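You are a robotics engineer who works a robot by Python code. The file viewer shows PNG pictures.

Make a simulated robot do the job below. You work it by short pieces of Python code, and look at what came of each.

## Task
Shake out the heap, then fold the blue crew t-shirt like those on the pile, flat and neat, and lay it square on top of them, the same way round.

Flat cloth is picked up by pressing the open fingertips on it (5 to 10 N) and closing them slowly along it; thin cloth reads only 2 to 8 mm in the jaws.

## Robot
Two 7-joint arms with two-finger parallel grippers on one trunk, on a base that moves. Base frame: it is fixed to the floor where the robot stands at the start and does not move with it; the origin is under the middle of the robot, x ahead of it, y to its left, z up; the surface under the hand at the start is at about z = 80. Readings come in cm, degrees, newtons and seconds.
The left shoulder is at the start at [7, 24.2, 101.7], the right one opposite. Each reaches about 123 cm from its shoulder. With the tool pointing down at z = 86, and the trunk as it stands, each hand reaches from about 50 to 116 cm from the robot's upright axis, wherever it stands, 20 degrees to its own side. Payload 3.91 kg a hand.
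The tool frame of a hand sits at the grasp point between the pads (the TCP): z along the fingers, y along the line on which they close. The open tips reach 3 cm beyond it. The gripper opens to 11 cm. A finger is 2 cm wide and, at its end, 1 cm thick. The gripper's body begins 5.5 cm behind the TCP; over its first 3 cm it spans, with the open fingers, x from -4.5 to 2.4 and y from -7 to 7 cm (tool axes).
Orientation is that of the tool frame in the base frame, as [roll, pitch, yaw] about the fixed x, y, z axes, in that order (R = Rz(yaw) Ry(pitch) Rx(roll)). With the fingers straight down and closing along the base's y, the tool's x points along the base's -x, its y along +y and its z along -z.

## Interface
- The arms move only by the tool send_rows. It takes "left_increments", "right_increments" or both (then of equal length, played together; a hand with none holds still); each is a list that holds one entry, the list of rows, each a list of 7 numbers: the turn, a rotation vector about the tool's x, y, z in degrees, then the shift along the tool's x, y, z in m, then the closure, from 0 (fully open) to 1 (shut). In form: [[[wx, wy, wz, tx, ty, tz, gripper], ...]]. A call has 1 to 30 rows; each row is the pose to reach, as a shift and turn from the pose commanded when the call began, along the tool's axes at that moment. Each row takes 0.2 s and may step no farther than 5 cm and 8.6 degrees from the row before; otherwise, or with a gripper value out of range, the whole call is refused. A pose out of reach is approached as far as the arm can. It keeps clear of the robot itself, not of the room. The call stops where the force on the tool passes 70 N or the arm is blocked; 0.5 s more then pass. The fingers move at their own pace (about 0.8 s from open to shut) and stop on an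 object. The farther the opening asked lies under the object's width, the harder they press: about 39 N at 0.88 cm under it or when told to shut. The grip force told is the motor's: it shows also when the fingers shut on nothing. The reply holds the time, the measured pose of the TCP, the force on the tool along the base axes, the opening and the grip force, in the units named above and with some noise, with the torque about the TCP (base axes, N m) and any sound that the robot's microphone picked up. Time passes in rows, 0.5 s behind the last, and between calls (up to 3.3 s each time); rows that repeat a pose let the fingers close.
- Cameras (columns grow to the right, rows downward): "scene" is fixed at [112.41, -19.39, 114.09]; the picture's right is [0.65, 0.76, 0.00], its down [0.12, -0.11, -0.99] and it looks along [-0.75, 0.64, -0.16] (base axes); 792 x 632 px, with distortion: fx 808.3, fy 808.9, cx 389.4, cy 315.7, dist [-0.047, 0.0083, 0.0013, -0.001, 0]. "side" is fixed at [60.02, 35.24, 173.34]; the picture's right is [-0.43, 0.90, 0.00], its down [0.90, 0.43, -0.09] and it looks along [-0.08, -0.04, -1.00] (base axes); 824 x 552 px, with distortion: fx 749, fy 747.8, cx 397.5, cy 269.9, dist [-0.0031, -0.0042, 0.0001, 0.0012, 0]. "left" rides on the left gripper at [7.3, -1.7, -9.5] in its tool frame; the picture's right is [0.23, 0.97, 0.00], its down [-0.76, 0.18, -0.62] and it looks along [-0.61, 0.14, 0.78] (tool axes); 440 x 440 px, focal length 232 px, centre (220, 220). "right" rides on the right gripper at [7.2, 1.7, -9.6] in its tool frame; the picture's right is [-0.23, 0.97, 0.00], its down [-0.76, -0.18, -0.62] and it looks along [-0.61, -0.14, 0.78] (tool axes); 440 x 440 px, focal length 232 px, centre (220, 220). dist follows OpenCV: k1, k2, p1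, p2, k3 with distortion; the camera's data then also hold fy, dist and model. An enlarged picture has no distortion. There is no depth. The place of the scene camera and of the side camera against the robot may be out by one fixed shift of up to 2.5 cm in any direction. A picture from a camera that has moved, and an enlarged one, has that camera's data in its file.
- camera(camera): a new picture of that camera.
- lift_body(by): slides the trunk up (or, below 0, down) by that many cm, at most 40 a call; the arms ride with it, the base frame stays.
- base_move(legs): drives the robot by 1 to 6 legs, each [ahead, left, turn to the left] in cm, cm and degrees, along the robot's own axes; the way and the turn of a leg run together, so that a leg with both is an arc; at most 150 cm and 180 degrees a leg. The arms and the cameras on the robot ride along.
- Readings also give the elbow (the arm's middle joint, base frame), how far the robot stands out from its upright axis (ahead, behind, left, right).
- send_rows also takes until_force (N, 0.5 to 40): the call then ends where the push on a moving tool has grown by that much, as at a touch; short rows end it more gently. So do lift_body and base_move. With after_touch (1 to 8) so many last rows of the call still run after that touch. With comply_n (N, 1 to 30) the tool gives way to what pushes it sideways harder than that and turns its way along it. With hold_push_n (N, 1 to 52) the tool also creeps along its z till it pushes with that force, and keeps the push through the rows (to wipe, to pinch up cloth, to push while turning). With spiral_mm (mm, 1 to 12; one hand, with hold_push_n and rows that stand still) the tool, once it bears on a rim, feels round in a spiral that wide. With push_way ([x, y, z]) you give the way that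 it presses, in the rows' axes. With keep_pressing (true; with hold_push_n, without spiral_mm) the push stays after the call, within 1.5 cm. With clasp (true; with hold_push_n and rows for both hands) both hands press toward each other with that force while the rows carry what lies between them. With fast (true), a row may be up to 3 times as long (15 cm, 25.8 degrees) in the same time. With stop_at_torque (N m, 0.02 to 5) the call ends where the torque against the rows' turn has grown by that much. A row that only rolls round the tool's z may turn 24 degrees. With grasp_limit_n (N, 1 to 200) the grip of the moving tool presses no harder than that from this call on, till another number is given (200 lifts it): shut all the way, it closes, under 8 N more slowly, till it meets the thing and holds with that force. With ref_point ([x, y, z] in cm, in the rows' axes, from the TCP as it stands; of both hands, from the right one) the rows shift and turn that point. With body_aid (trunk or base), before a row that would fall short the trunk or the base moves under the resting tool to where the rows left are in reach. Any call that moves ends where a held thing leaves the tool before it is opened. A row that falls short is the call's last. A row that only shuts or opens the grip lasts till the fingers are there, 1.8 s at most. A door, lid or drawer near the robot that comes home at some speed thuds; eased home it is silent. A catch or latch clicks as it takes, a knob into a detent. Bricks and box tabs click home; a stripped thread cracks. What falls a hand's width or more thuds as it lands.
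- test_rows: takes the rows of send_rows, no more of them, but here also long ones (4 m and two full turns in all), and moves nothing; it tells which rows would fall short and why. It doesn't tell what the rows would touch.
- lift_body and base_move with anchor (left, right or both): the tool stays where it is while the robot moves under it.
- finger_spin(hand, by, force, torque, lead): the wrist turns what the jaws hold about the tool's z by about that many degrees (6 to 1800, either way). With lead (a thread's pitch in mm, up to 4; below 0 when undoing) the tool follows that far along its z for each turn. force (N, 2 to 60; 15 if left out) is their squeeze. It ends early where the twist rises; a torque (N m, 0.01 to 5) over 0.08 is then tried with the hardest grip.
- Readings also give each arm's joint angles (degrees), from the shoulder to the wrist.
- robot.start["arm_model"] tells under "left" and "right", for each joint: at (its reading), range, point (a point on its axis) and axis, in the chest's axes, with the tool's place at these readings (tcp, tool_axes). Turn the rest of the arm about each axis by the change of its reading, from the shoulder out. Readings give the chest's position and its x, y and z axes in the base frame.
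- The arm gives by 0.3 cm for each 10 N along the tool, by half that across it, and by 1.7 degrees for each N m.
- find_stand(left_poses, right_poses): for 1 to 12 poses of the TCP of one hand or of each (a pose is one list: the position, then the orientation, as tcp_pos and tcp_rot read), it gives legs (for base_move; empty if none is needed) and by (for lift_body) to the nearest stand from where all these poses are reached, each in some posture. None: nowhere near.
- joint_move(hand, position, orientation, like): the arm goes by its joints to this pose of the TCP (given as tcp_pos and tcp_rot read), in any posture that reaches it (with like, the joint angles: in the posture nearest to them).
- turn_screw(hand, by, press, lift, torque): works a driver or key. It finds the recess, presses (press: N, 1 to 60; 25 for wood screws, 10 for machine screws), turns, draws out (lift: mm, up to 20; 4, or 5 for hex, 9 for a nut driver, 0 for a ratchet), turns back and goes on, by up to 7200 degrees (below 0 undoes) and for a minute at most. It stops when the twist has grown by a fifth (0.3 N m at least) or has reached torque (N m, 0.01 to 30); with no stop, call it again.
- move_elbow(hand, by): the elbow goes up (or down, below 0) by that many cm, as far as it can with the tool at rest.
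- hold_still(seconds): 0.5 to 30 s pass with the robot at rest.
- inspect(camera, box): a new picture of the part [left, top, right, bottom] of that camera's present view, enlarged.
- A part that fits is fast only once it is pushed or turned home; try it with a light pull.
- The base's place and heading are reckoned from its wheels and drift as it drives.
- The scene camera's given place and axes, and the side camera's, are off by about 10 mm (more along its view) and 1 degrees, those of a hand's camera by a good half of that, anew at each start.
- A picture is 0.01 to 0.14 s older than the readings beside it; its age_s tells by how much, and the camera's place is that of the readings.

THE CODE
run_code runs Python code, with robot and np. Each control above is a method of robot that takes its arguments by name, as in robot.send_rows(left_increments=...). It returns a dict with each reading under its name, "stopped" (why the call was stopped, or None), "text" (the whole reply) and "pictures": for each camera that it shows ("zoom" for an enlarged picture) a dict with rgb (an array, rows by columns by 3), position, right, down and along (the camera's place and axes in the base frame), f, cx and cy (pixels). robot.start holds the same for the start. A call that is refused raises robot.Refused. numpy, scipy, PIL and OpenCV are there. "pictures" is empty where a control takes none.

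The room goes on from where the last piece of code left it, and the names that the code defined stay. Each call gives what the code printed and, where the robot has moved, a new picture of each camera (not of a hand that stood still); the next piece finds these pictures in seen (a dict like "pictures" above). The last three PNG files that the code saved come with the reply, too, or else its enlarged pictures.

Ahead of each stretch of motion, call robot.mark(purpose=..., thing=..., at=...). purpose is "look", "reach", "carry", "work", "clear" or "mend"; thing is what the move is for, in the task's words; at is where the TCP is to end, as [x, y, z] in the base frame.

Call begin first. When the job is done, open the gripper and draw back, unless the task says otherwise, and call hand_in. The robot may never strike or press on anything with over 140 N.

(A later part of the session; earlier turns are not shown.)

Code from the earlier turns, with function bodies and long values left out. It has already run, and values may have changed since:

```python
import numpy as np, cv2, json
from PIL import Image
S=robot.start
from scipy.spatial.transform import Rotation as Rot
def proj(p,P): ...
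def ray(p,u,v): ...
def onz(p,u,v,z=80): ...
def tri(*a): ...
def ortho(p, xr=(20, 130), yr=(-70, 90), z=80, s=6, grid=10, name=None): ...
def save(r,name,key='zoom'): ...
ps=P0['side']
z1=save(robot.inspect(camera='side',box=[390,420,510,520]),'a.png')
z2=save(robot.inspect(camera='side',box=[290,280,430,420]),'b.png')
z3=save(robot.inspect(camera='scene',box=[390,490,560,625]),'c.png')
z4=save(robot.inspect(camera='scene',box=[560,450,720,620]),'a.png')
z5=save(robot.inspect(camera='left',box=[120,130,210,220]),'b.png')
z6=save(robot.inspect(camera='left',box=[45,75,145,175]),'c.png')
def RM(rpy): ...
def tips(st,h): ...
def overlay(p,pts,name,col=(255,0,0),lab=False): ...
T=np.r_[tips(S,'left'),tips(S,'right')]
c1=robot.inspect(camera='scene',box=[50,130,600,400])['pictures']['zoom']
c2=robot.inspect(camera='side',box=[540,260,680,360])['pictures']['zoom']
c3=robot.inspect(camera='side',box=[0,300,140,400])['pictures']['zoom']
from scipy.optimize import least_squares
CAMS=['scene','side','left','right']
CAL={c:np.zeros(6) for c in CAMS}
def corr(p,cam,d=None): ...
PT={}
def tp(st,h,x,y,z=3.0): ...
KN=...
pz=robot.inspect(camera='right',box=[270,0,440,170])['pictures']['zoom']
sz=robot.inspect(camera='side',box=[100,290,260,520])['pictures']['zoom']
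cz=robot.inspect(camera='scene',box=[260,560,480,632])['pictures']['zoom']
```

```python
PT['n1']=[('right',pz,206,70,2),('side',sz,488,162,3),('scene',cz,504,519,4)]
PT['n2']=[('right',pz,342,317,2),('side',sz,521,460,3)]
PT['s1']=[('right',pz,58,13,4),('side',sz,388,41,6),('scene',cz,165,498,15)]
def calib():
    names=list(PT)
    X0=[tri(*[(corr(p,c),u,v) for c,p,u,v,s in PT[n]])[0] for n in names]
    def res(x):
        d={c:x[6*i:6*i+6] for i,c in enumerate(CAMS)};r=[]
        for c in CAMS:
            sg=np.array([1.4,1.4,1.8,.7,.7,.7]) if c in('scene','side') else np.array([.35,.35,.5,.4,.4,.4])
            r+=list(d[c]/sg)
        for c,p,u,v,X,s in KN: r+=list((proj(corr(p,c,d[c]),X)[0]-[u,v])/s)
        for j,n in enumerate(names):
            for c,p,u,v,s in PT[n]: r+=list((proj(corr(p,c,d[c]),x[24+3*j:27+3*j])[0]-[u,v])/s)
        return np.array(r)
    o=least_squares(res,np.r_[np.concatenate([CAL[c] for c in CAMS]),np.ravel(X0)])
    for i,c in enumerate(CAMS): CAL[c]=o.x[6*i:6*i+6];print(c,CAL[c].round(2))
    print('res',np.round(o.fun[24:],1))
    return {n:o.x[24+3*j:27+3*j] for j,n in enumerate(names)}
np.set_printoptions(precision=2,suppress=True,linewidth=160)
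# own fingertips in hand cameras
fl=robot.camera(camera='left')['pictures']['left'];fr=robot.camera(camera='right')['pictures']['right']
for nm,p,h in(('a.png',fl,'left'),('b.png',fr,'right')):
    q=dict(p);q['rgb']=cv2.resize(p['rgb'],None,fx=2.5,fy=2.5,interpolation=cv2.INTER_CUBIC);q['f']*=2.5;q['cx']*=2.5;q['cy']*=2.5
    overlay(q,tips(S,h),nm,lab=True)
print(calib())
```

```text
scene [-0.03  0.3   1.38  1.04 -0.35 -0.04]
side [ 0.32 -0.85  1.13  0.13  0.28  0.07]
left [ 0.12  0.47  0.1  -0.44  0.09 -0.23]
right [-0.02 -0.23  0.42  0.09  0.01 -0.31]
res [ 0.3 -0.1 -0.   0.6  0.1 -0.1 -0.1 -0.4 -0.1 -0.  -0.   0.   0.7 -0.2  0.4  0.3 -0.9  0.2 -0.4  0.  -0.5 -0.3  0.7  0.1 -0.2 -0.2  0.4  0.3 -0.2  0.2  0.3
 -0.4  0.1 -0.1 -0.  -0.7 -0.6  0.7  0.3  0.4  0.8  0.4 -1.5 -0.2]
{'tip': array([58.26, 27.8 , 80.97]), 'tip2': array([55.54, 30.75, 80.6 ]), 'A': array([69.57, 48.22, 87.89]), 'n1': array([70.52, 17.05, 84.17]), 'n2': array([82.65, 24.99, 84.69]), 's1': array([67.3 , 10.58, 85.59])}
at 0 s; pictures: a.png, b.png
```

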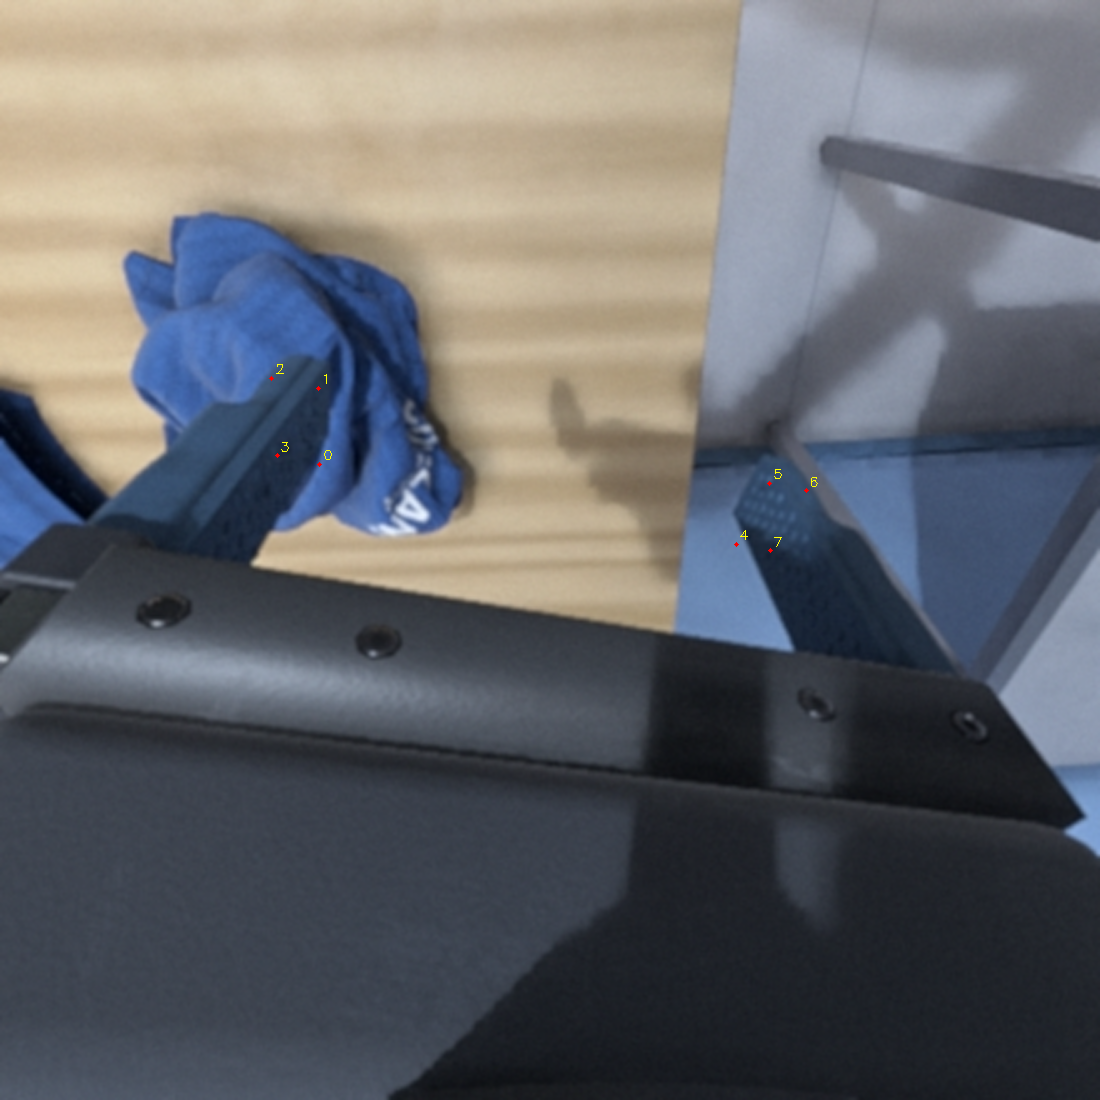

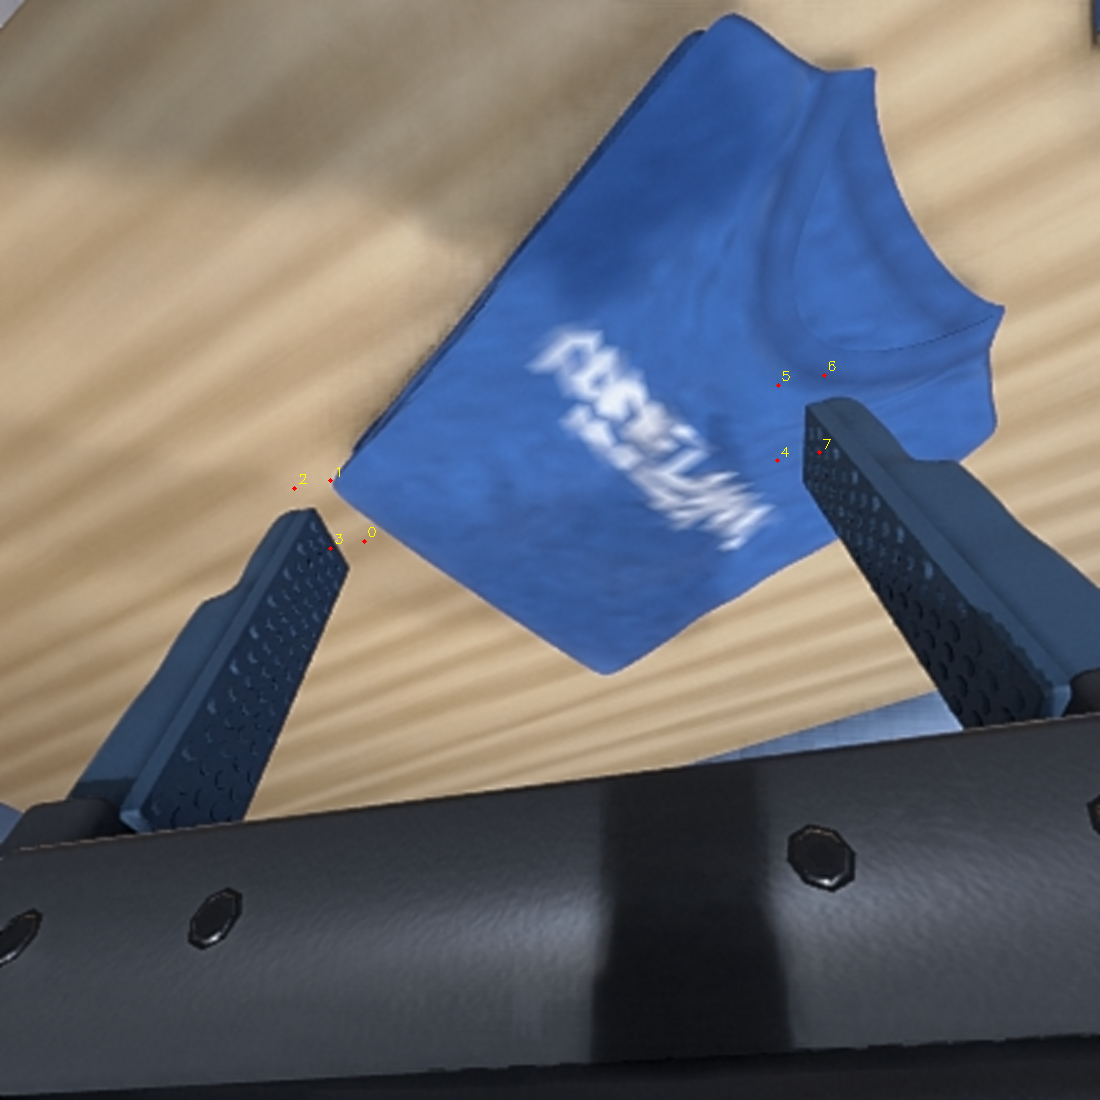

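```python
TL=tips(S,'left');TR=tips(S,'right')
KN+=[('left',fl,335/2.5,358/2.5,TL[1],2),('left',fl,768/2.5,453/2.5,TL[5],1.5),('left',fl,734/2.5,513/2.5,TL[4],1.5),
('right',fr,313/2.5,508/2.5,TR[1],1.5),('right',fr,349/2.5,568/2.5,TR[0],1.5),('right',fr,806/2.5,406/2.5,TR[5],1.5),('right',fr,804/2.5,482/2.5,TR[4],1.5)]
X=calib();print(X)
q=corr(fr,'right')
for z in (84,84.5,85):
    C=np.array([onz(q,u/2.5,v/2.5,z) for u,v in[(733,14),(334,484),(606,674),(997,428),(874,69),(1004,307)]])
    print(z,C[:,:2].tolist(),np.linalg.norm(C[0]-C[1]),np.linalg.norm(C[1]-C[2]),np.linalg.norm(C[2]-C[3]),np.linalg.norm(C[3]-C[0]),np.linalg.norm(C[4]-C[5]))
cs=lambda p:corr(p,'side');cc=lambda p:corr(p,'scene')
print('E',tri((cs(z1),265,372),(cc(z4),415,135)))
print(tri((cs(z1),183,487),(cc(z4),545,395)),tri((cs(z1),183,487),(cc(z4),567,447)))
print(tri((cs(z1),468,511),(cc(z4),600,350)))
print('table',onz(cs(ps),668,251),onz(cs(ps),0,146),onz(cs(ps),634,551))
ortho(cs(ps),xr=(50,90),yr=(20,60),z=86,s=20,grid=5,name='a.png')
ortho(q,xr=(60,120),yr=(-25,35),z=84.5,s=14,grid=5,name='b.png')
```

```text
scene [ 0.09  0.48  1.3   1.21 -0.47  0.34]
side [ 0.88 -0.59  1.27  0.36 -0.21  0.05]
left [-0.21  0.67 -0.43 -0.53  0.29  0.  ]
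right [-0.13 -0.67  1.23  0.3   0.2   0.03]
res [ 0.5 -0.1 -0.1  0.4  0.2  0.  -0.  -0.5  0.2  0.1  0.3 -0.  -1.  -0.1  0.   0.   0.3  0.4  0.2 -0.7  0.6  0.5 -0.4 -0.7 -0.7  0.6  0.4 -0.3  0.3  0.2 -0.6
  0.2 -0.6 -0.1 -0.5 -0.4  0.9  0.1 -0.  -0.   0.1  0.1  0.2  0.  -0.3 -0.3  0.   0.1 -0.  -0.3 -0.2  0.3  0.1  0.2  0.7  0.7 -1.3 -0.2]
{'tip': array([58.25, 27.54, 81.09]), 'tip2': array([55.53, 30.48, 80.72]), 'A': array([69.44, 47.96, 88.42]), 'n1': array([70.56, 16.8 , 84.23]), 'n2': array([82.64, 24.79, 84.31]), 's1': array([67.38, 10.4 , 85.7 ])}
84 [[67.37635020452235, 10.877042910346148], [84.91604897915254, -15.981678910295228], [108.26406027410292, -1.5540256639897914], [90.60226620952886, 26.279688344659277], [70.61432625125948, 16.880133919930557], [82.83489891690341, 24.936671808810843]] 32.07852819166367 27.44607093237133 32.96444455917149 27.869062787377416 14.637287967080757
84.5 [[67.3880498300187, 10.754199591915581], [84.66441661714087, -15.701279237507256], [107.66189291729697, -1.4902353328583144], [90.26526391591706, 25.925597654924623], [70.57741257507679, 16.667163290475028], [82.61451186812296, 24.60274447639408]] 31.59691772083502 27.03400978464166 32.469533397104115 27.450651058186228 14.41753127789099
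85 [[67.39974945551504, 10.631356273485014], [84.41278425512921, -15.420879564719284], [107.05972556049099, -1.4264450017268366], [89.92826162230526, 25.571506965189975], [70.54049889889409, 16.454192661019498], [82.39412481934251, 24.268817143977323]] 31.115307250006374 26.62194863691197 31.974622235036733 27.032239328995058 14.197774588701238
E (array([72.62, 45.07, 87.38]), [np.float64(0.10642209764850302), np.float64(0.10642209764851264)])
(array([76.42, 45.12, 81.83]), [np.float64(0.1415356710856981), np.float64(0.14153567108570098)]) (array([76.79, 45.34, 80.55]), [np.float64(0.0053601987659115825), np.float64(0.0053601987659056645)])
(array([74.5 , 51.1 , 80.58]), [np.float64(0.060104405966510864), np.float64(0.0601044059665086)])
table [34.88 60.82 80.  ] [ 59.1  -20.26  80.  ] [69.64 71.76 80.  ]
at 0 s; pictures: a.png, b.png
```

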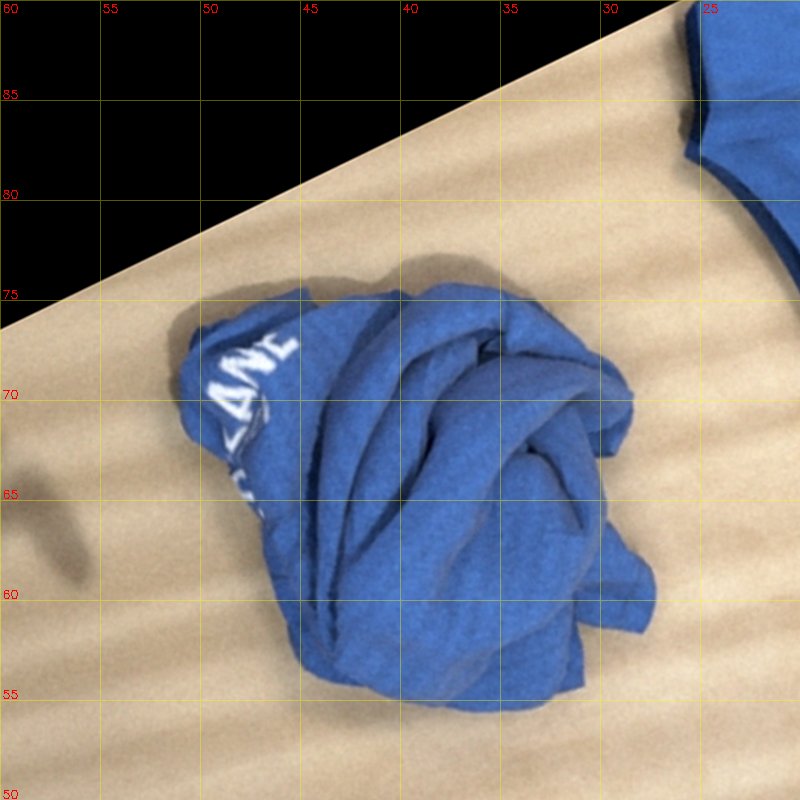

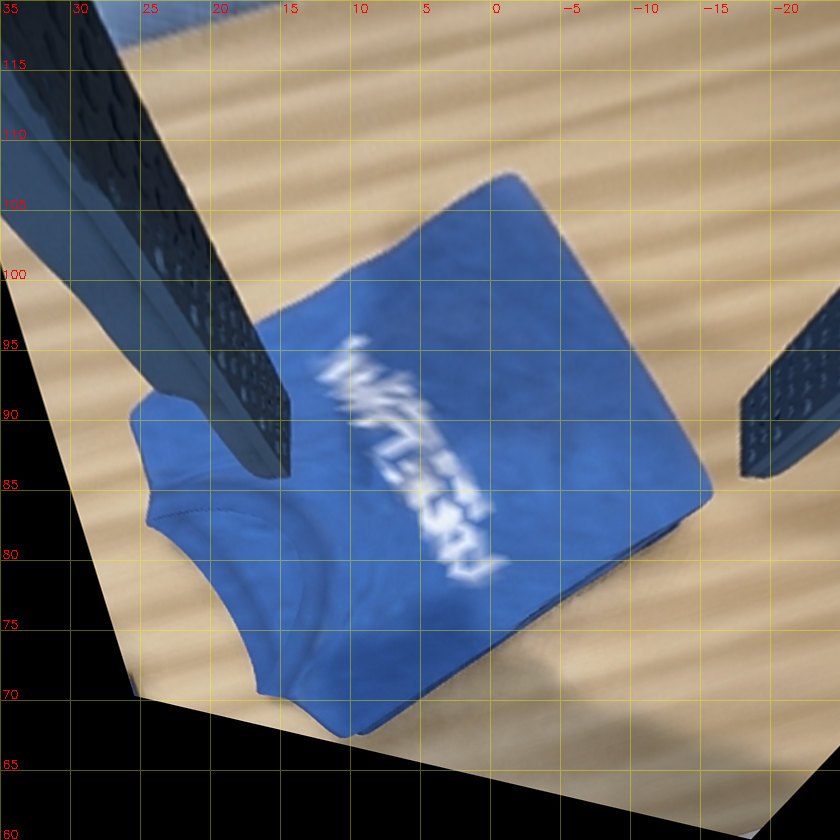

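```python
from scipy.interpolate import PchipInterpolator
from scipy.spatial.transform import Slerp
ST=dict(S)
CMD={h:[np.array(S[h+'_tcp_pos'],float),RM(S[h+'_tcp_rot']),0.0] for h in('left','right')}
D0=np.diag([-1.,1,-1])
def Rz(a): return Rot.from_euler('z',a,degrees=True).as_matrix()
def Rax(ax,a): ax=np.array(ax,float);return Rot.from_rotvec(ax/np.linalg.norm(ax)*a,degrees=True).as_matrix()
def down(psi): return Rz(psi)@D0
def frame(z,y):
    z=np.array(z,float);z/=np.linalg.norm(z);y=np.array(y,float);y-=z*(y@z);y/=np.linalg.norm(y);return np.c_[np.cross(y,z),y,z]
def rpy(R): return Rot.from_matrix(R).as_euler('xyz',degrees=True)
def G(w): return float(np.clip(1-w/11,0,1))
def ang(A,B): return np.degrees(Rot.from_matrix(A.T@B).magnitude())
def plan(wps,v=4.0,w=7.0,ease=0.22,nmin=2,N=None):
    # wps: {hand:[(p,R,g),...]} equal counts; None keeps the previous value
    full={}
    for h,L in wps.items():
        cur=list(CMD[h]);F=[cur]
        for p,R,g in L:
            cur=[cur[0] if p is None else np.array(p,float),cur[1] if R is None else R,cur[2] if g is None else g];F.append(cur)
        full[h]=F
    n=len(next(iter(full.values())))
    seg=[max(max(np.linalg.norm(F[i+1][0]-F[i][0])/v,ang(F[i][1],F[i+1][1])/w,0.05) for F in full.values()) for i in range(n-1)]
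    s=np.r_[0,np.cumsum(seg)]
    sp={h:(PchipInterpolator(s,np.array([f[0] for f in F])),Slerp(s,Rot.from_matrix([f[1] for f in F])),[f[2] for f in F]) for h,F in full.items()}
    ss=np.linspace(0,s[-1],400)
    dm=np.max([np.maximum(np.linalg.norm(np.diff(a(ss),axis=0),axis=1)/v,np.degrees((b(ss[:-1]).inv()*b(ss[1:])).magnitude())/w) for a,b,c in sp.values()],axis=0)+1e-6
    m=np.r_[0,np.cumsum(dm)]
    if N is None: N=max(nmin,int(np.ceil(m[-1]/(1-ease))))
    t=np.linspace(0,1,1001);vel=np.minimum(1,np.minimum(t,1-t)/max(ease,1e-6));pr=np.cumsum(vel);pr=(pr-pr[0])/(pr[-1]-pr[0])
    sk=np.clip(np.interp(np.interp(np.arange(1,N+1)/N,t,pr)*m[-1],m,ss),0,s[-1])
    return {h:[(a(x),b(x).as_matrix(),float(np.interp(x,s,c))) for x in sk] for h,(a,b,c) in sp.items()}
def torows(traj):
    kw={}
    for h,L in traj.items():
        p0,R0,_=CMD[h]
        kw[h+'_increments']=[[[*map(float,Rot.from_matrix(R0.T@R).as_rotvec(degrees=True)),*map(float,R0.T@(p-p0)/100),float(np.clip(g,0,1))] for p,R,g in L]]
    return kw
def show(r):
    print('t',r.get('clock'),'stopped:',r['stopped'])
    for h in('left','right'):
        if h+'_tcp_pos' in r: print(' ',h,r[h+'_tcp_pos'],r[h+'_tcp_rot'],'F',r.get(h+'_wrist_force'),'w',r.get(h+'_gripper_width'),'gf',r.get(h+'_grasp_force'),'q',r.get(h+'_joint angles'),'el',r.get(h+'_elbow'))
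def sync(r,hands=('left','right'),force=False):
    ST.update({k:v for k,v in r.items() if k!='pictures'})
    for h in hands:
        if h+'_tcp_pos' not in r: continue
        p=np.array(r[h+'_tcp_pos'],float);R=RM(r[h+'_tcp_rot'])
        if force or np.linalg.norm(p-CMD[h][0])>0.5 or ang(R,CMD[h][1])>1.2:
            if not force: print('resync',h,p-CMD[h][0],round(ang(R,CMD[h][1]),1))
            CMD[h][0]=p;CMD[h][1]=R
def test(traj):
    n=len(next(iter(traj.values())));idx=np.unique(np.linspace(0,n-1,min(n,30)).round().astype(int))
    r=robot.test_rows(**torows({h:[L[i] for i in idx] for h,L in traj.items()}));print(n,'rows:',r['text']);return r
def run(traj,quiet=False,**kw):
    n=len(next(iter(traj.values())));k=int(np.ceil(n/30));b=np.linspace(0,n,k+1).round().astype(int)
    for i in range(k):
        part={h:L[b[i]:b[i+1]] for h,L in traj.items()}
        r=robot.send_rows(**torows(part),**kw)
        for h,L in part.items(): CMD[h]=[np.array(L[-1][0]),L[-1][1],L[-1][2]]
        sync(r)
        if r['stopped']: break
    if not quiet: show(r)
    return r
def mark(purpose,thing,at): robot.mark(purpose=purpose,thing=thing,at=[float(x) for x in at])
def cam(c): return corr(robot.camera(camera=c)['pictures'][c],c)
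def zoom(c,box,name=None):
    p=corr(robot.inspect(camera=c,box=[int(x) for x in box])['pictures']['zoom'],c)
    if name: Image.fromarray(p['rgb']).save(name)
    return p
Rg=down(-45)
tr=plan({'left':[([70,48.5,100],Rg,G(6)),([73.3,48,86],Rg,G(6))]})
test(tr)
tr2=plan({'left':[([70,48.5,100],Rg,G(6)),([73.3,48,86],Rg,G(6)),([68,44,115],Rg,1),([58,40,146],Rax([0,1,0],-50)@down(-45),1)]})
test(tr2)
```

```text
14 rows: every row is in reach
34 rows: every row is in reach
at 0 s; pictures: scene, side
```

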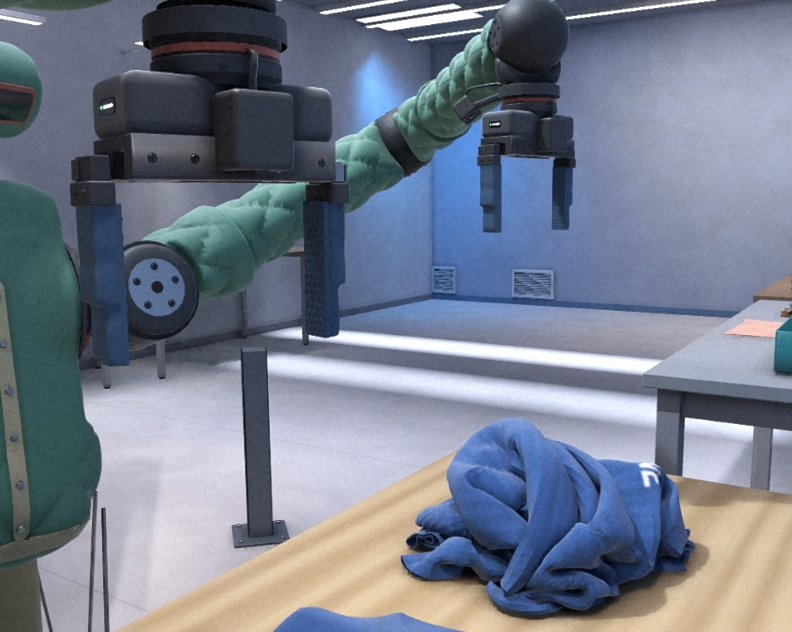

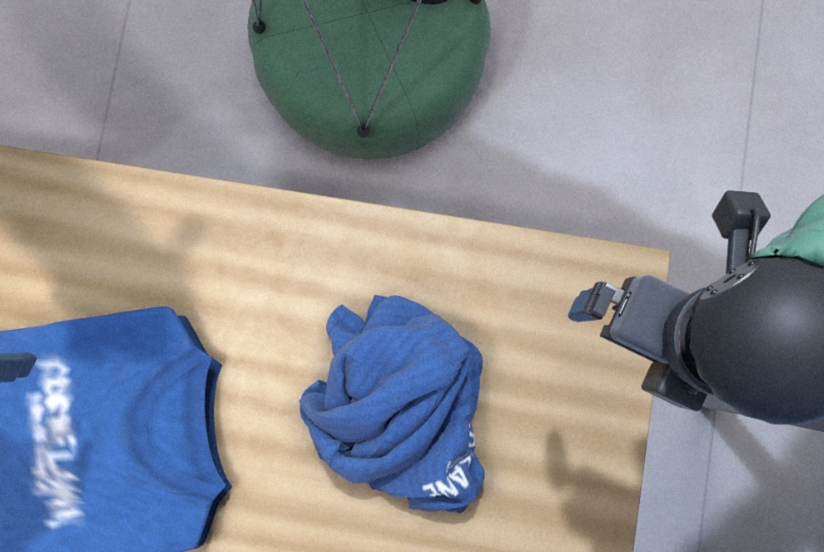

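```python
mark('reach','blue crew t-shirt (heap, by the collar)',[73.5,48.5,86])
r=run(plan({'left':[([68,50,104],down(-35),G(7)),([73.5,49,97],Rg,G(7))]}))
a1=zoom('left',[80,60,340,320],'a.png')
```

```text
t 3.2 stopped: None
  left [73.34, 48.95, 97.16] [-180.0, -0.1, 135.1] F [0.1, 0.0, -0.5] w 7.0 gf 0.1 q [-31.7, 125.6, 27.1, 101.9, 117.6, -75.1, -18.6] el [27.1, 67.2, 127.9]
  right [75.24, 1.16, 109.09] [-179.9, -0.1, 180.0] F [0.0, 0.1, -0.2] w 11.0 gf 0.0 q [111.6, 25.4, -89.4, 93.7, -70.1, 98.2, -110.2] el [53.9, -44.1, 120.3]
at 3 s; pictures: scene, left, side, a.png
```

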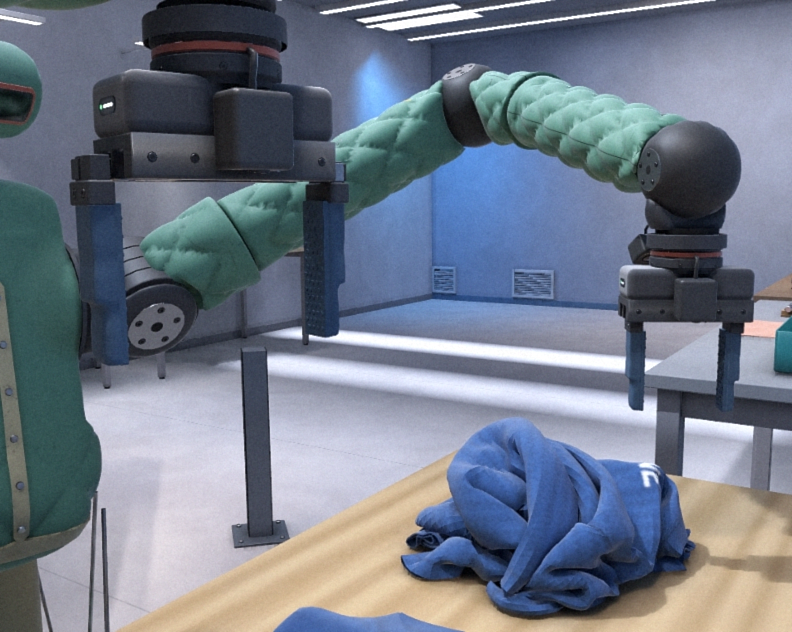

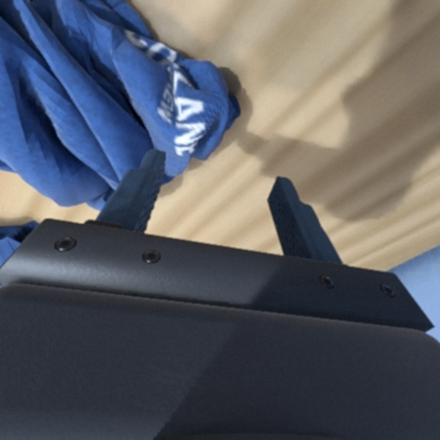

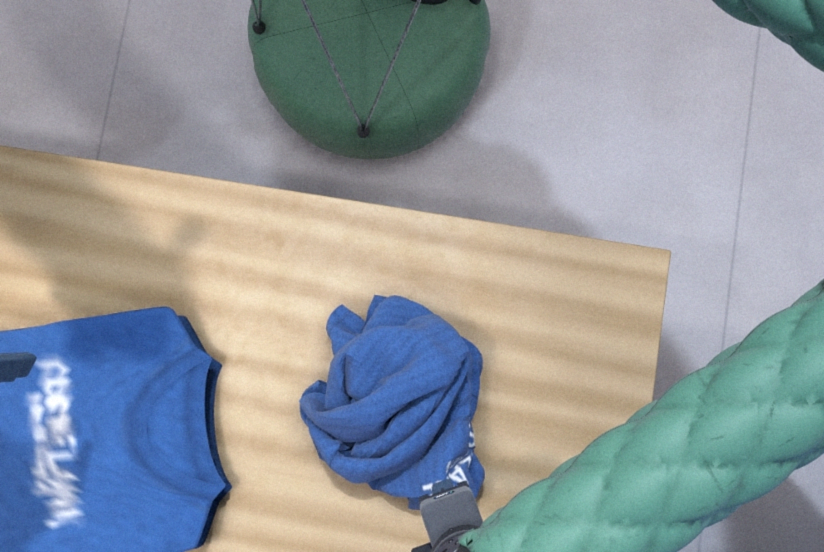

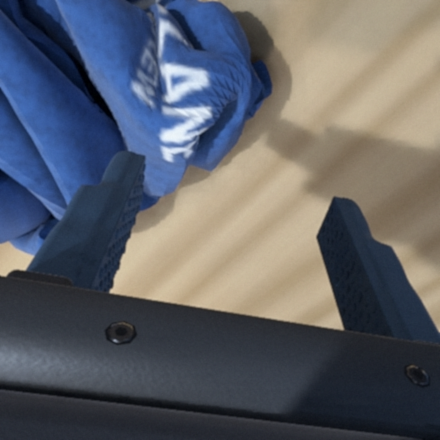

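```python
r=run(plan({'left':[([74.2,48.3,85.3],Rg,G(7))]},v=2.5),quiet=True)
show(r)
p,R,_=CMD['left']
r=run({'left':[(p,R,g) for g in (0.5,0.62,0.75,0.88,1,1)]})
```

```text
t 4.9 stopped: None
  left [74.03, 48.25, 85.56] [-179.8, -0.1, 135.1] F [-0.3, 0.0, 3.0] w 7.0 gf 0.8 q [-40.5, 126.0, 25.7, 103.4, 113.1, -65.4, -16.2] el [31.0, 67.1, 124.7]
  right [75.23, 1.17, 109.1] [-179.9, -0.1, 180.0] F [0.2, 0.2, 0.0] w 11.0 gf 0.1 q [111.6, 25.4, -89.4, 93.7, -70.1, 98.2, -110.1] el [53.9, -44.1, 120.3]
t 12.4 stopped: None
  left [74.08, 48.24, 85.51] [-179.7, -0.2, 134.9] F [-0.9, -0.4, 1.8] w 0.74 gf 15.9 q [-40.6, 126.1, 25.8, 103.3, 113.2, -65.5, -16.4] el [31.1, 67.0, 124.7]
  right [75.25, 1.18, 109.09] [-179.9, -0.1, 180.0] F [0.1, 0.2, -0.1] w 11.0 gf 0.0 q [111.6, 25.4, -89.4, 93.7, -70.1, 98.2, -110.2] el [53.9, -44.1, 120.3]
at 12 s; pictures: scene, left, side
```

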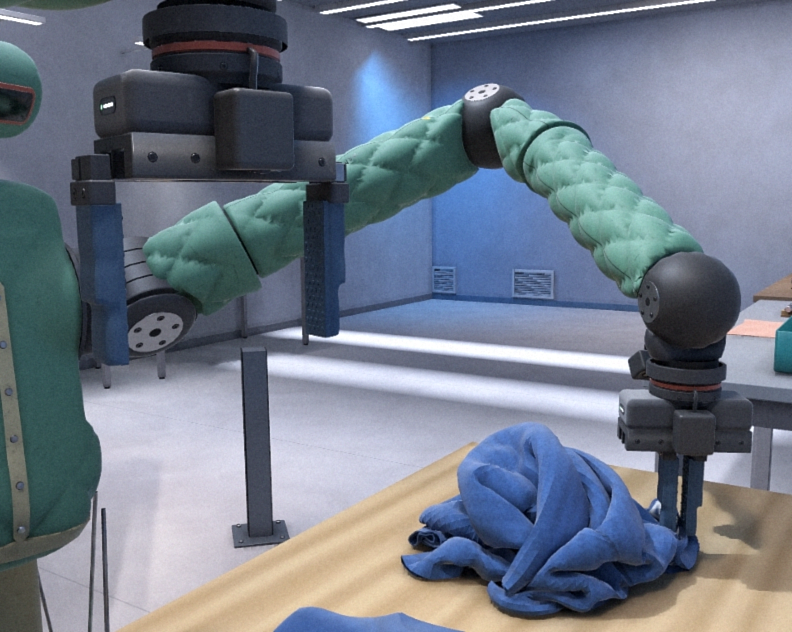

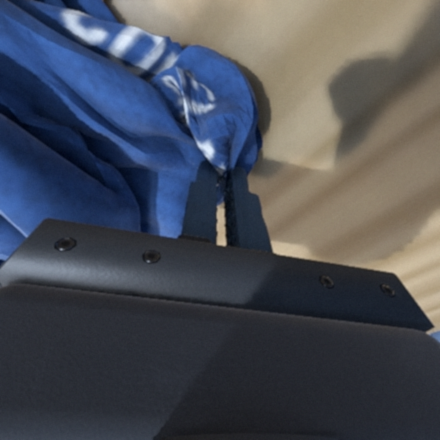

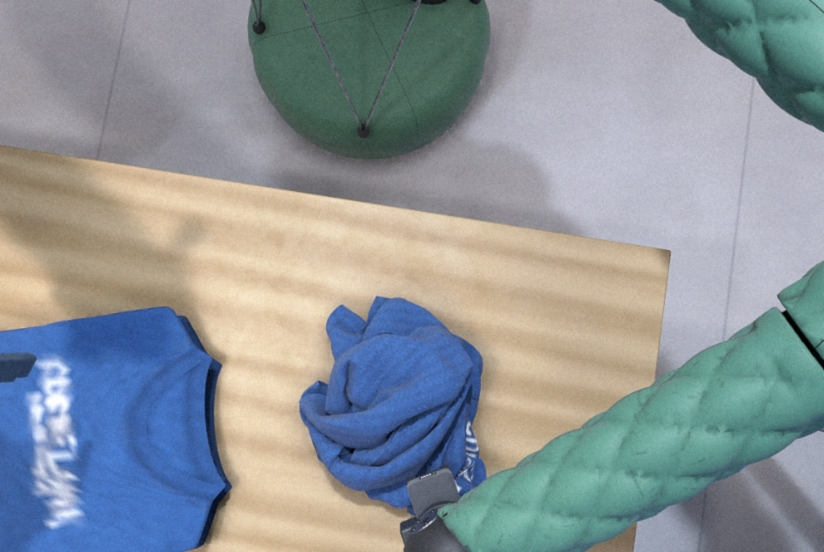

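```python
import time
t0=time.time()
mark('work','shake out the heap',[62,40,146])
r=run(plan({'left':[([71,46,98],Rg,1),([62,40,118],Rg,1)]},v=3.5))
m1=cam('scene');Image.fromarray(m1['rgb']).save('a.png')
if r['left_gripper_width']>0.15 and not r['stopped']:
    r=robot.lift_body(by=28);sync(r,force=True);show(r)
print(time.time()-t0)
```

```text
t 15.6 stopped: None
  left [61.89, 39.97, 118.19] [-179.9, 0.0, 135.0] F [0.4, 0.0, -0.9] w 0.71 gf 14.3 q [-13.4, 127.9, 32.7, 108.9, 129.2, -90.6, -10.3] el [18.1, 65.7, 134.8]
  right [75.27, 1.2, 109.07] [-179.9, -0.1, 180.0] F [-0.1, 0.3, 0.0] w 11.0 gf 0.1 q [111.6, 25.3, -89.5, 93.5, -70.1, 98.2, -110.3] el [53.9, -44.0, 120.3]
t 20.1 stopped: None
  left [61.9, 39.99, 146.09] [-179.8, -0.1, 135.0] F [0.2, -0.2, -1.2] w 0.71 gf 14.1 q [-13.0, 127.9, 32.2, 109.2, 129.4, -90.4, -10.3] el [17.9, 65.7, 162.9]
  right [75.3, 1.19, 136.95] [-179.9, -0.1, 180.0] F [-0.1, 0.1, -0.1] w 11.0 gf 0.1 q [111.6, 25.5, -89.5, 93.9, -70.1, 98.1, -110.0] el [53.9, -44.2, 148.2]
48.68004608154297
at 20 s; pictures: scene, right, left, side, a.png
```

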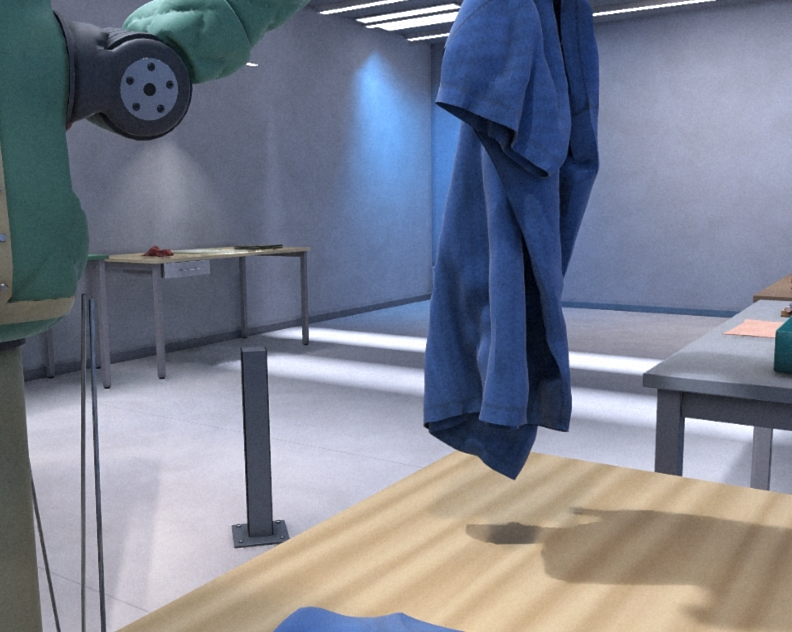

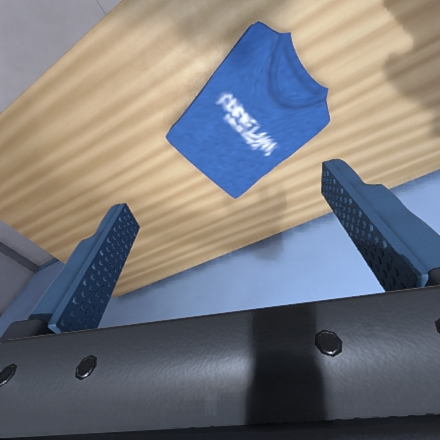

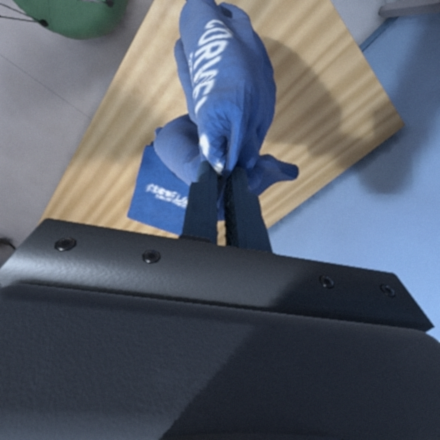

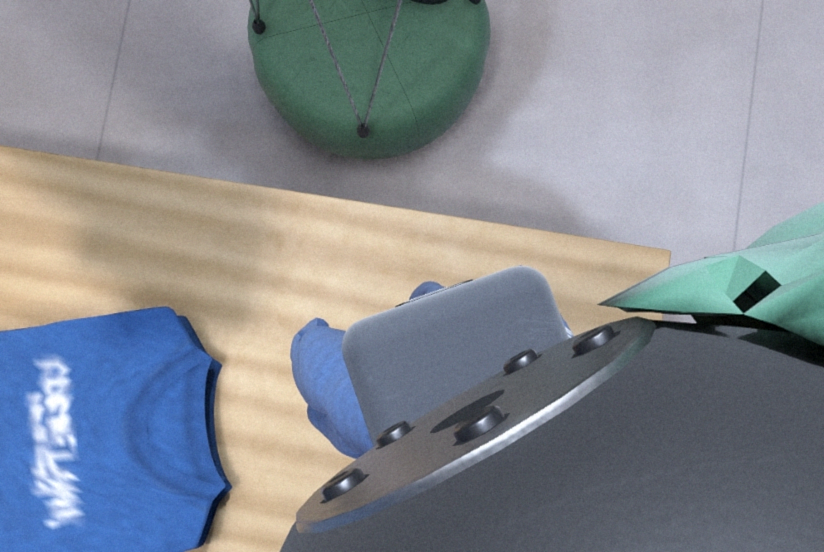

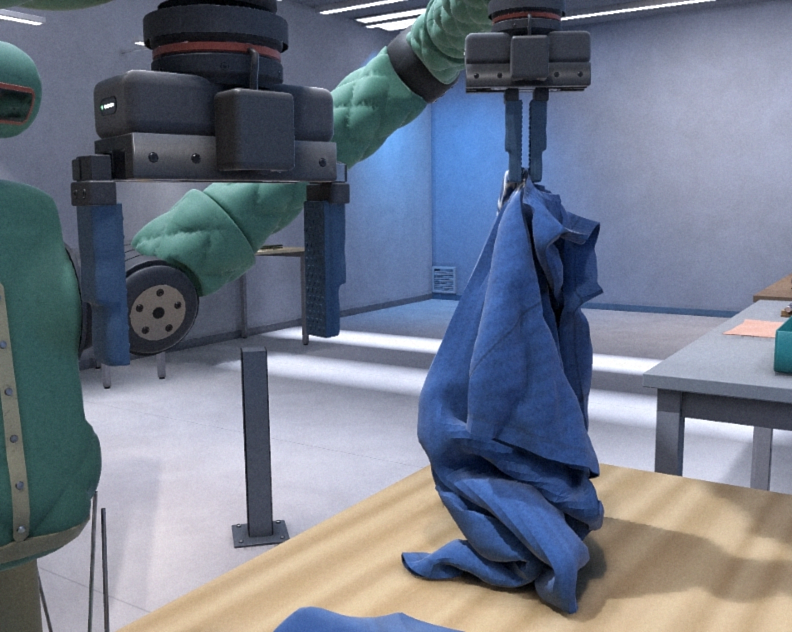

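```python
a1=zoom('scene',[380,0,660,230],'a.png')
a2=zoom('left',[130,0,330,210],'b.png')
fr2=cam('right')
ortho(fr2,xr=(40,170),yr=(-110,70),s=6,name='c.png')
for u,v in[(119,297),(330,213),(439,169),(0,117),(110,14),(0,222),(60,259)]: print(onz(fr2,u,v,80))
```

```text
[153.05 -67.07  80.  ]
[123.8   29.16  80.  ]
[114.03  60.53  80.  ]
[ 71.11 -57.75  80.  ]
[ 59.17 -18.93  80.  ]
[101.05 -86.08  80.  ]
[123.03 -77.57  80.  ]
at 21 s; pictures: a.png, b.png, c.png
```

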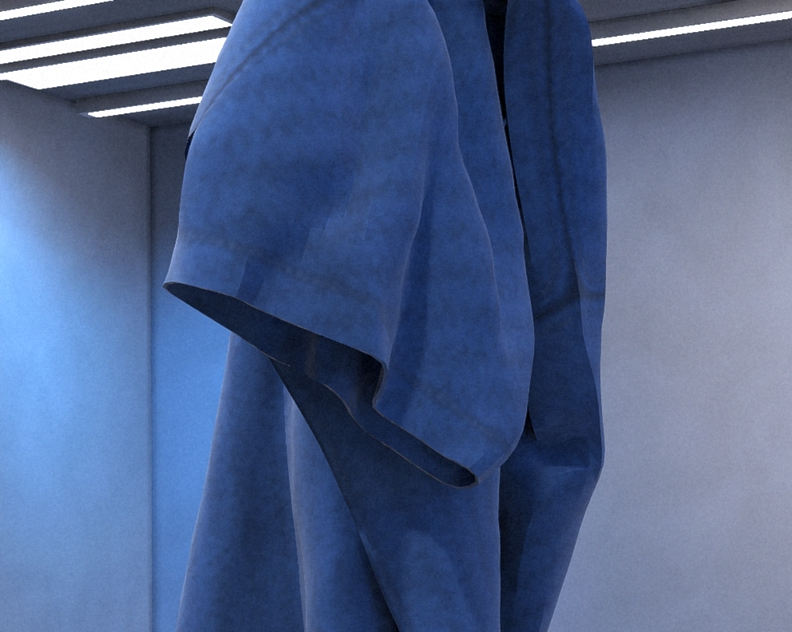

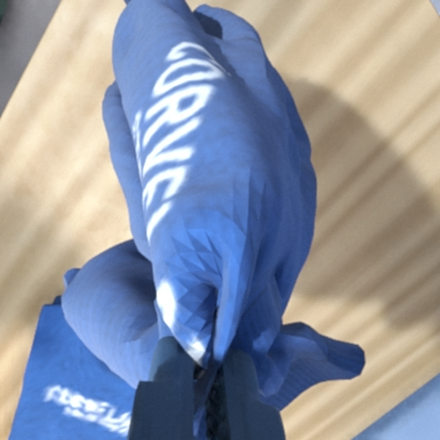

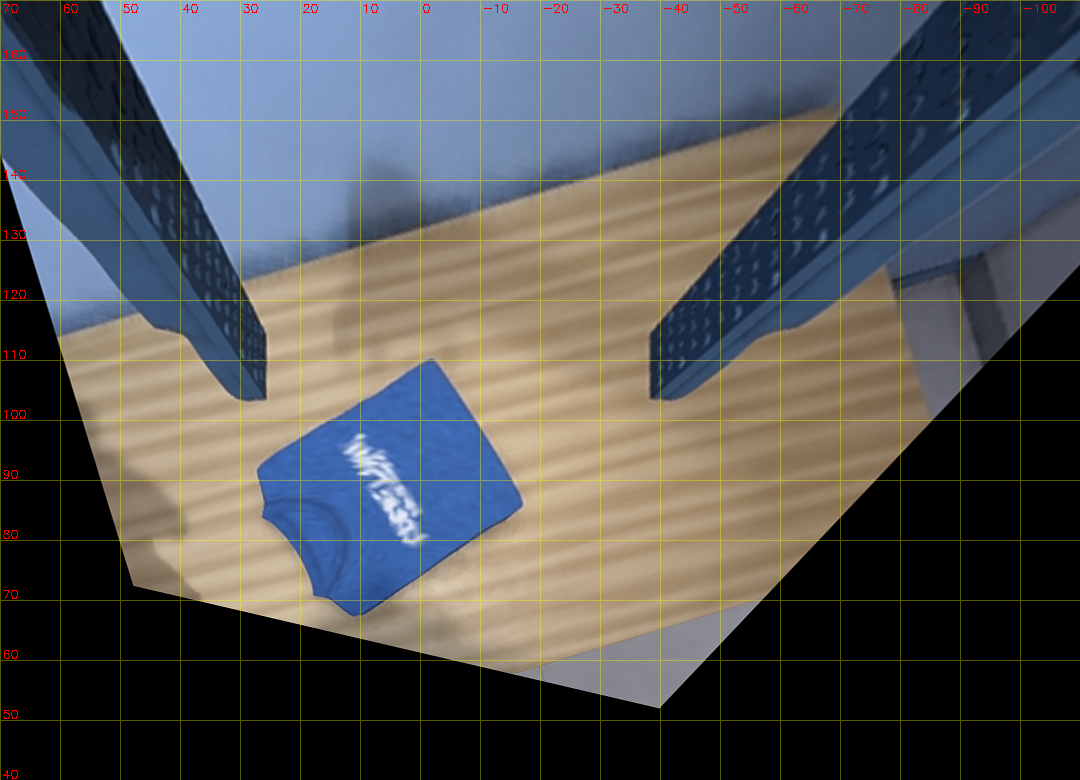

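```python
def epi(p,u,v,q,name,ts,scale=2):
    d=ray(p,u,v);P=np.array([p['position']+t*d for t in ts])
    q2=dict(q);q2['rgb']=cv2.resize(q['rgb'],None,fx=scale,fy=scale,interpolation=cv2.INTER_CUBIC)
    for k in('f','cx','cy','fy'):
        if k in q2:q2[k]=q2[k]*scale
    overlay(q2,P,name,lab=True)
    for i,x in enumerate(P):print(i,x)
l2=zoom('left',[130,0,330,210])
epi(a1,580,300,l2,'a.png',np.arange(70,95,3))
epi(a1,165,285,l2,'b.png',np.arange(62,85,3))
sc=cam('scene');epi(sc,514,478,l2,'c.png',np.arange(66,99,4))
AM=S['arm_model']
def fk(h,q,chest=None):
    m=AM[h];R=np.eye(3);t=np.zeros(3);pts=[]
    for i in range(7):
        a=np.array(m['axis'][i]);p=np.array(m['point'][i]);pts.append(R@p+t)
        Ri=Rot.from_rotvec(a/np.linalg.norm(a)*np.radians(q[i]-m['at'][i])).as_matrix()
        t=R@(p-Ri@p)+t;R=R@Ri
    P=R@np.array(m['tcp'])+t;T=R@np.array(m['tool_axes']).T
    cp,cR=chest if chest is not None else (np.array(ST['chest position']),np.array(ST['chest axes']).T)
    return cp+cR@P,cR@T,np.array([cp+cR@x for x in pts])
for h in('left','right'):
    P,T,pts=fk(h,ST[h+'_joint angles']);print(P,rpy(T),pts[3])
```

```text
0 [ 70.46  37.63 120.88]
1 [ 68.69  40.04 121.2 ]
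2 [ 66.93  42.45 121.52]
3 [ 65.17  44.86 121.84]
4 [ 63.41  47.26 122.16]
5 [ 61.65  49.67 122.48]
6 [ 59.89  52.08 122.8 ]
7 [ 58.13  54.49 123.12]
8 [ 56.37  56.89 123.44]
0 [ 66.85  23.8  120.68]
1 [ 64.68  25.85 121.03]
2 [ 62.52  27.9  121.38]
3 [ 60.36  29.95 121.74]
4 [ 58.19  32.   122.09]
5 [ 56.03  34.05 122.44]
6 [ 53.87  36.09 122.79]
7 [ 51.71  38.14 123.14]
0 [70.8  28.58 91.59]
1 [68.33 31.44 90.27]
2 [65.86 34.29 88.95]
3 [63.4  37.15 87.63]
4 [60.93 40.   86.31]
5 [58.46 42.86 84.99]
6 [55.99 45.72 83.66]
7 [53.52 48.57 82.34]
8 [51.05 51.43 81.02]
[ 61.05  39.68 146.69] [179.79   0.07 135.04] [ 18.31  65.67 162.88]
[ 74.51   0.85 137.59] [179.93   0.32 179.91] [ 54.25 -44.21 148.15]
at 21 s; pictures: a.png, b.png, c.png
```

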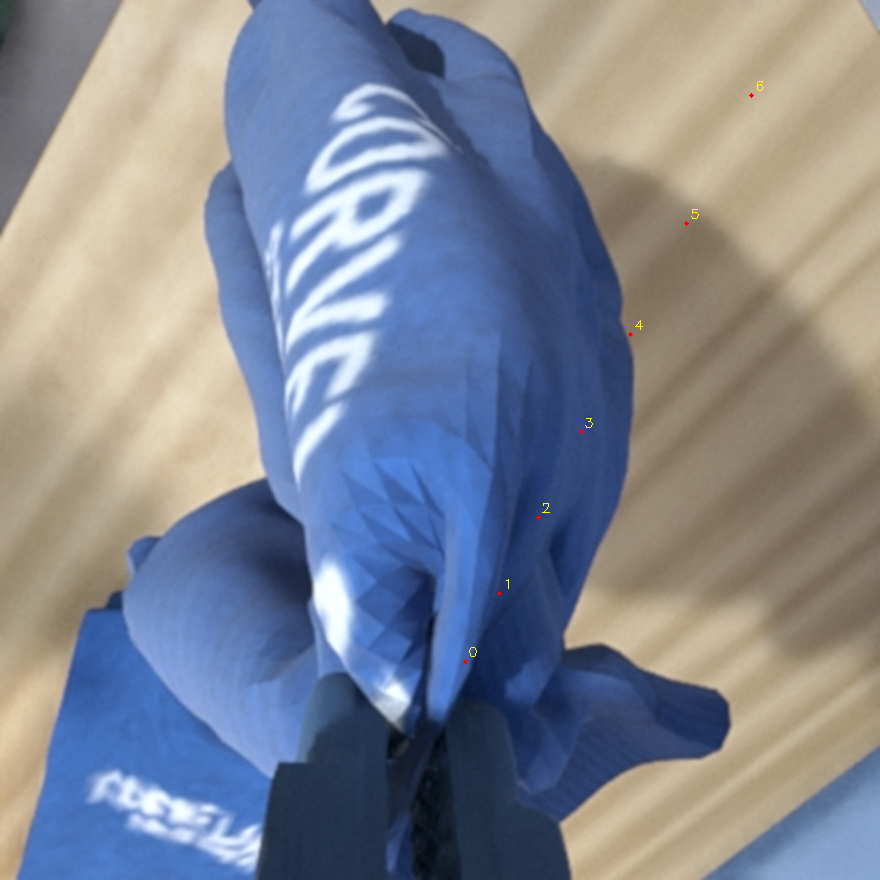

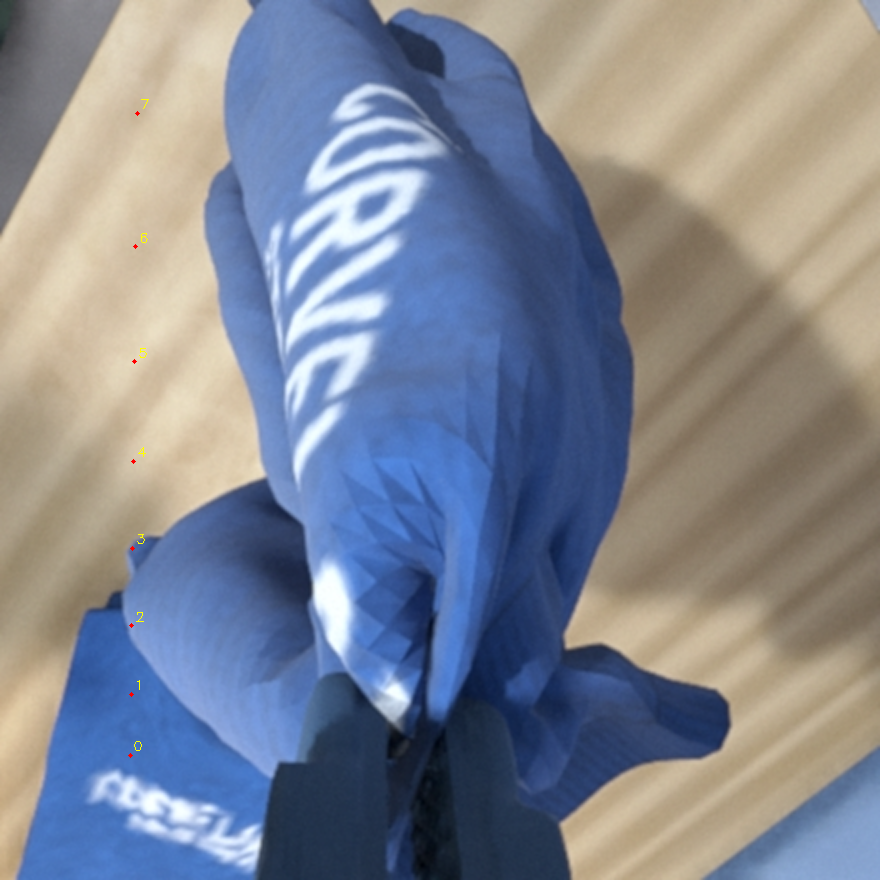

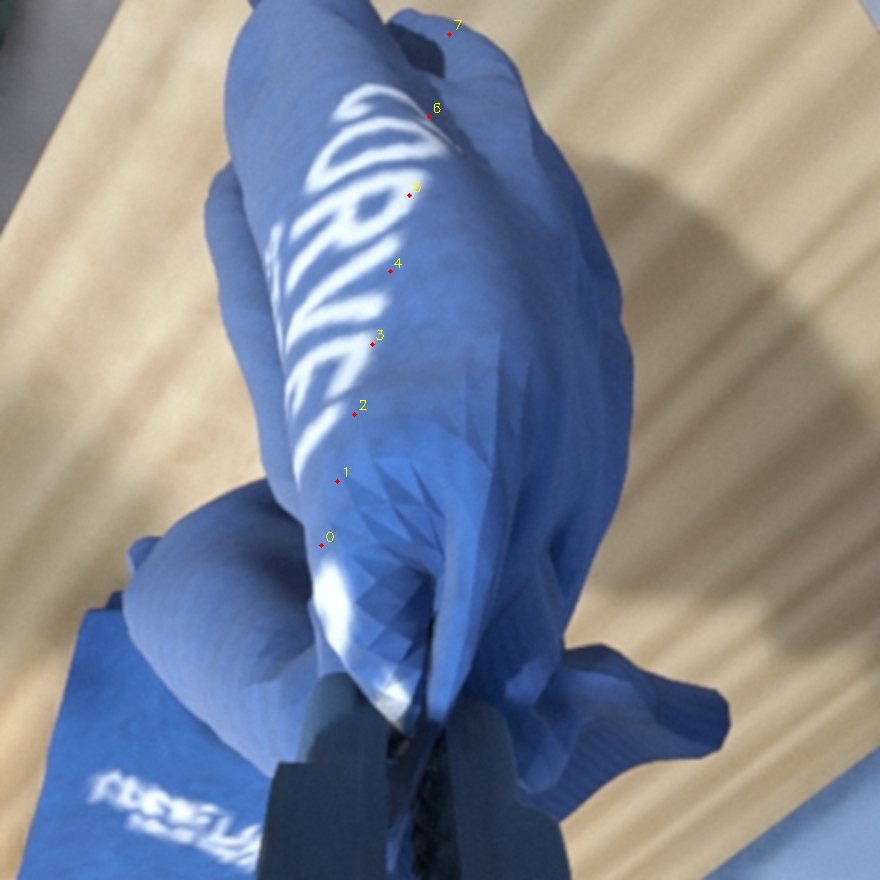

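```python
def d2(a): return np.array([np.cos(np.radians(a)),np.sin(np.radians(a)),0.])
up=np.array([0,0,1.])
def level(az,pitch=0):   # fingers along azimuth az, tool x up, pitched down by pitch
    z=d2(az)*np.cos(np.radians(pitch))-up*np.sin(np.radians(pitch));return frame(z,d2(az-90))
Rr=level(100,10)
tr=plan({'left':[([57,49,146],down(-150),1)],'right':[([62,24,123],Rr,G(8))]},w=6)
test(tr)
```

```text
24 rows: every row is in reach
at 21 s; pictures: scene, side
```

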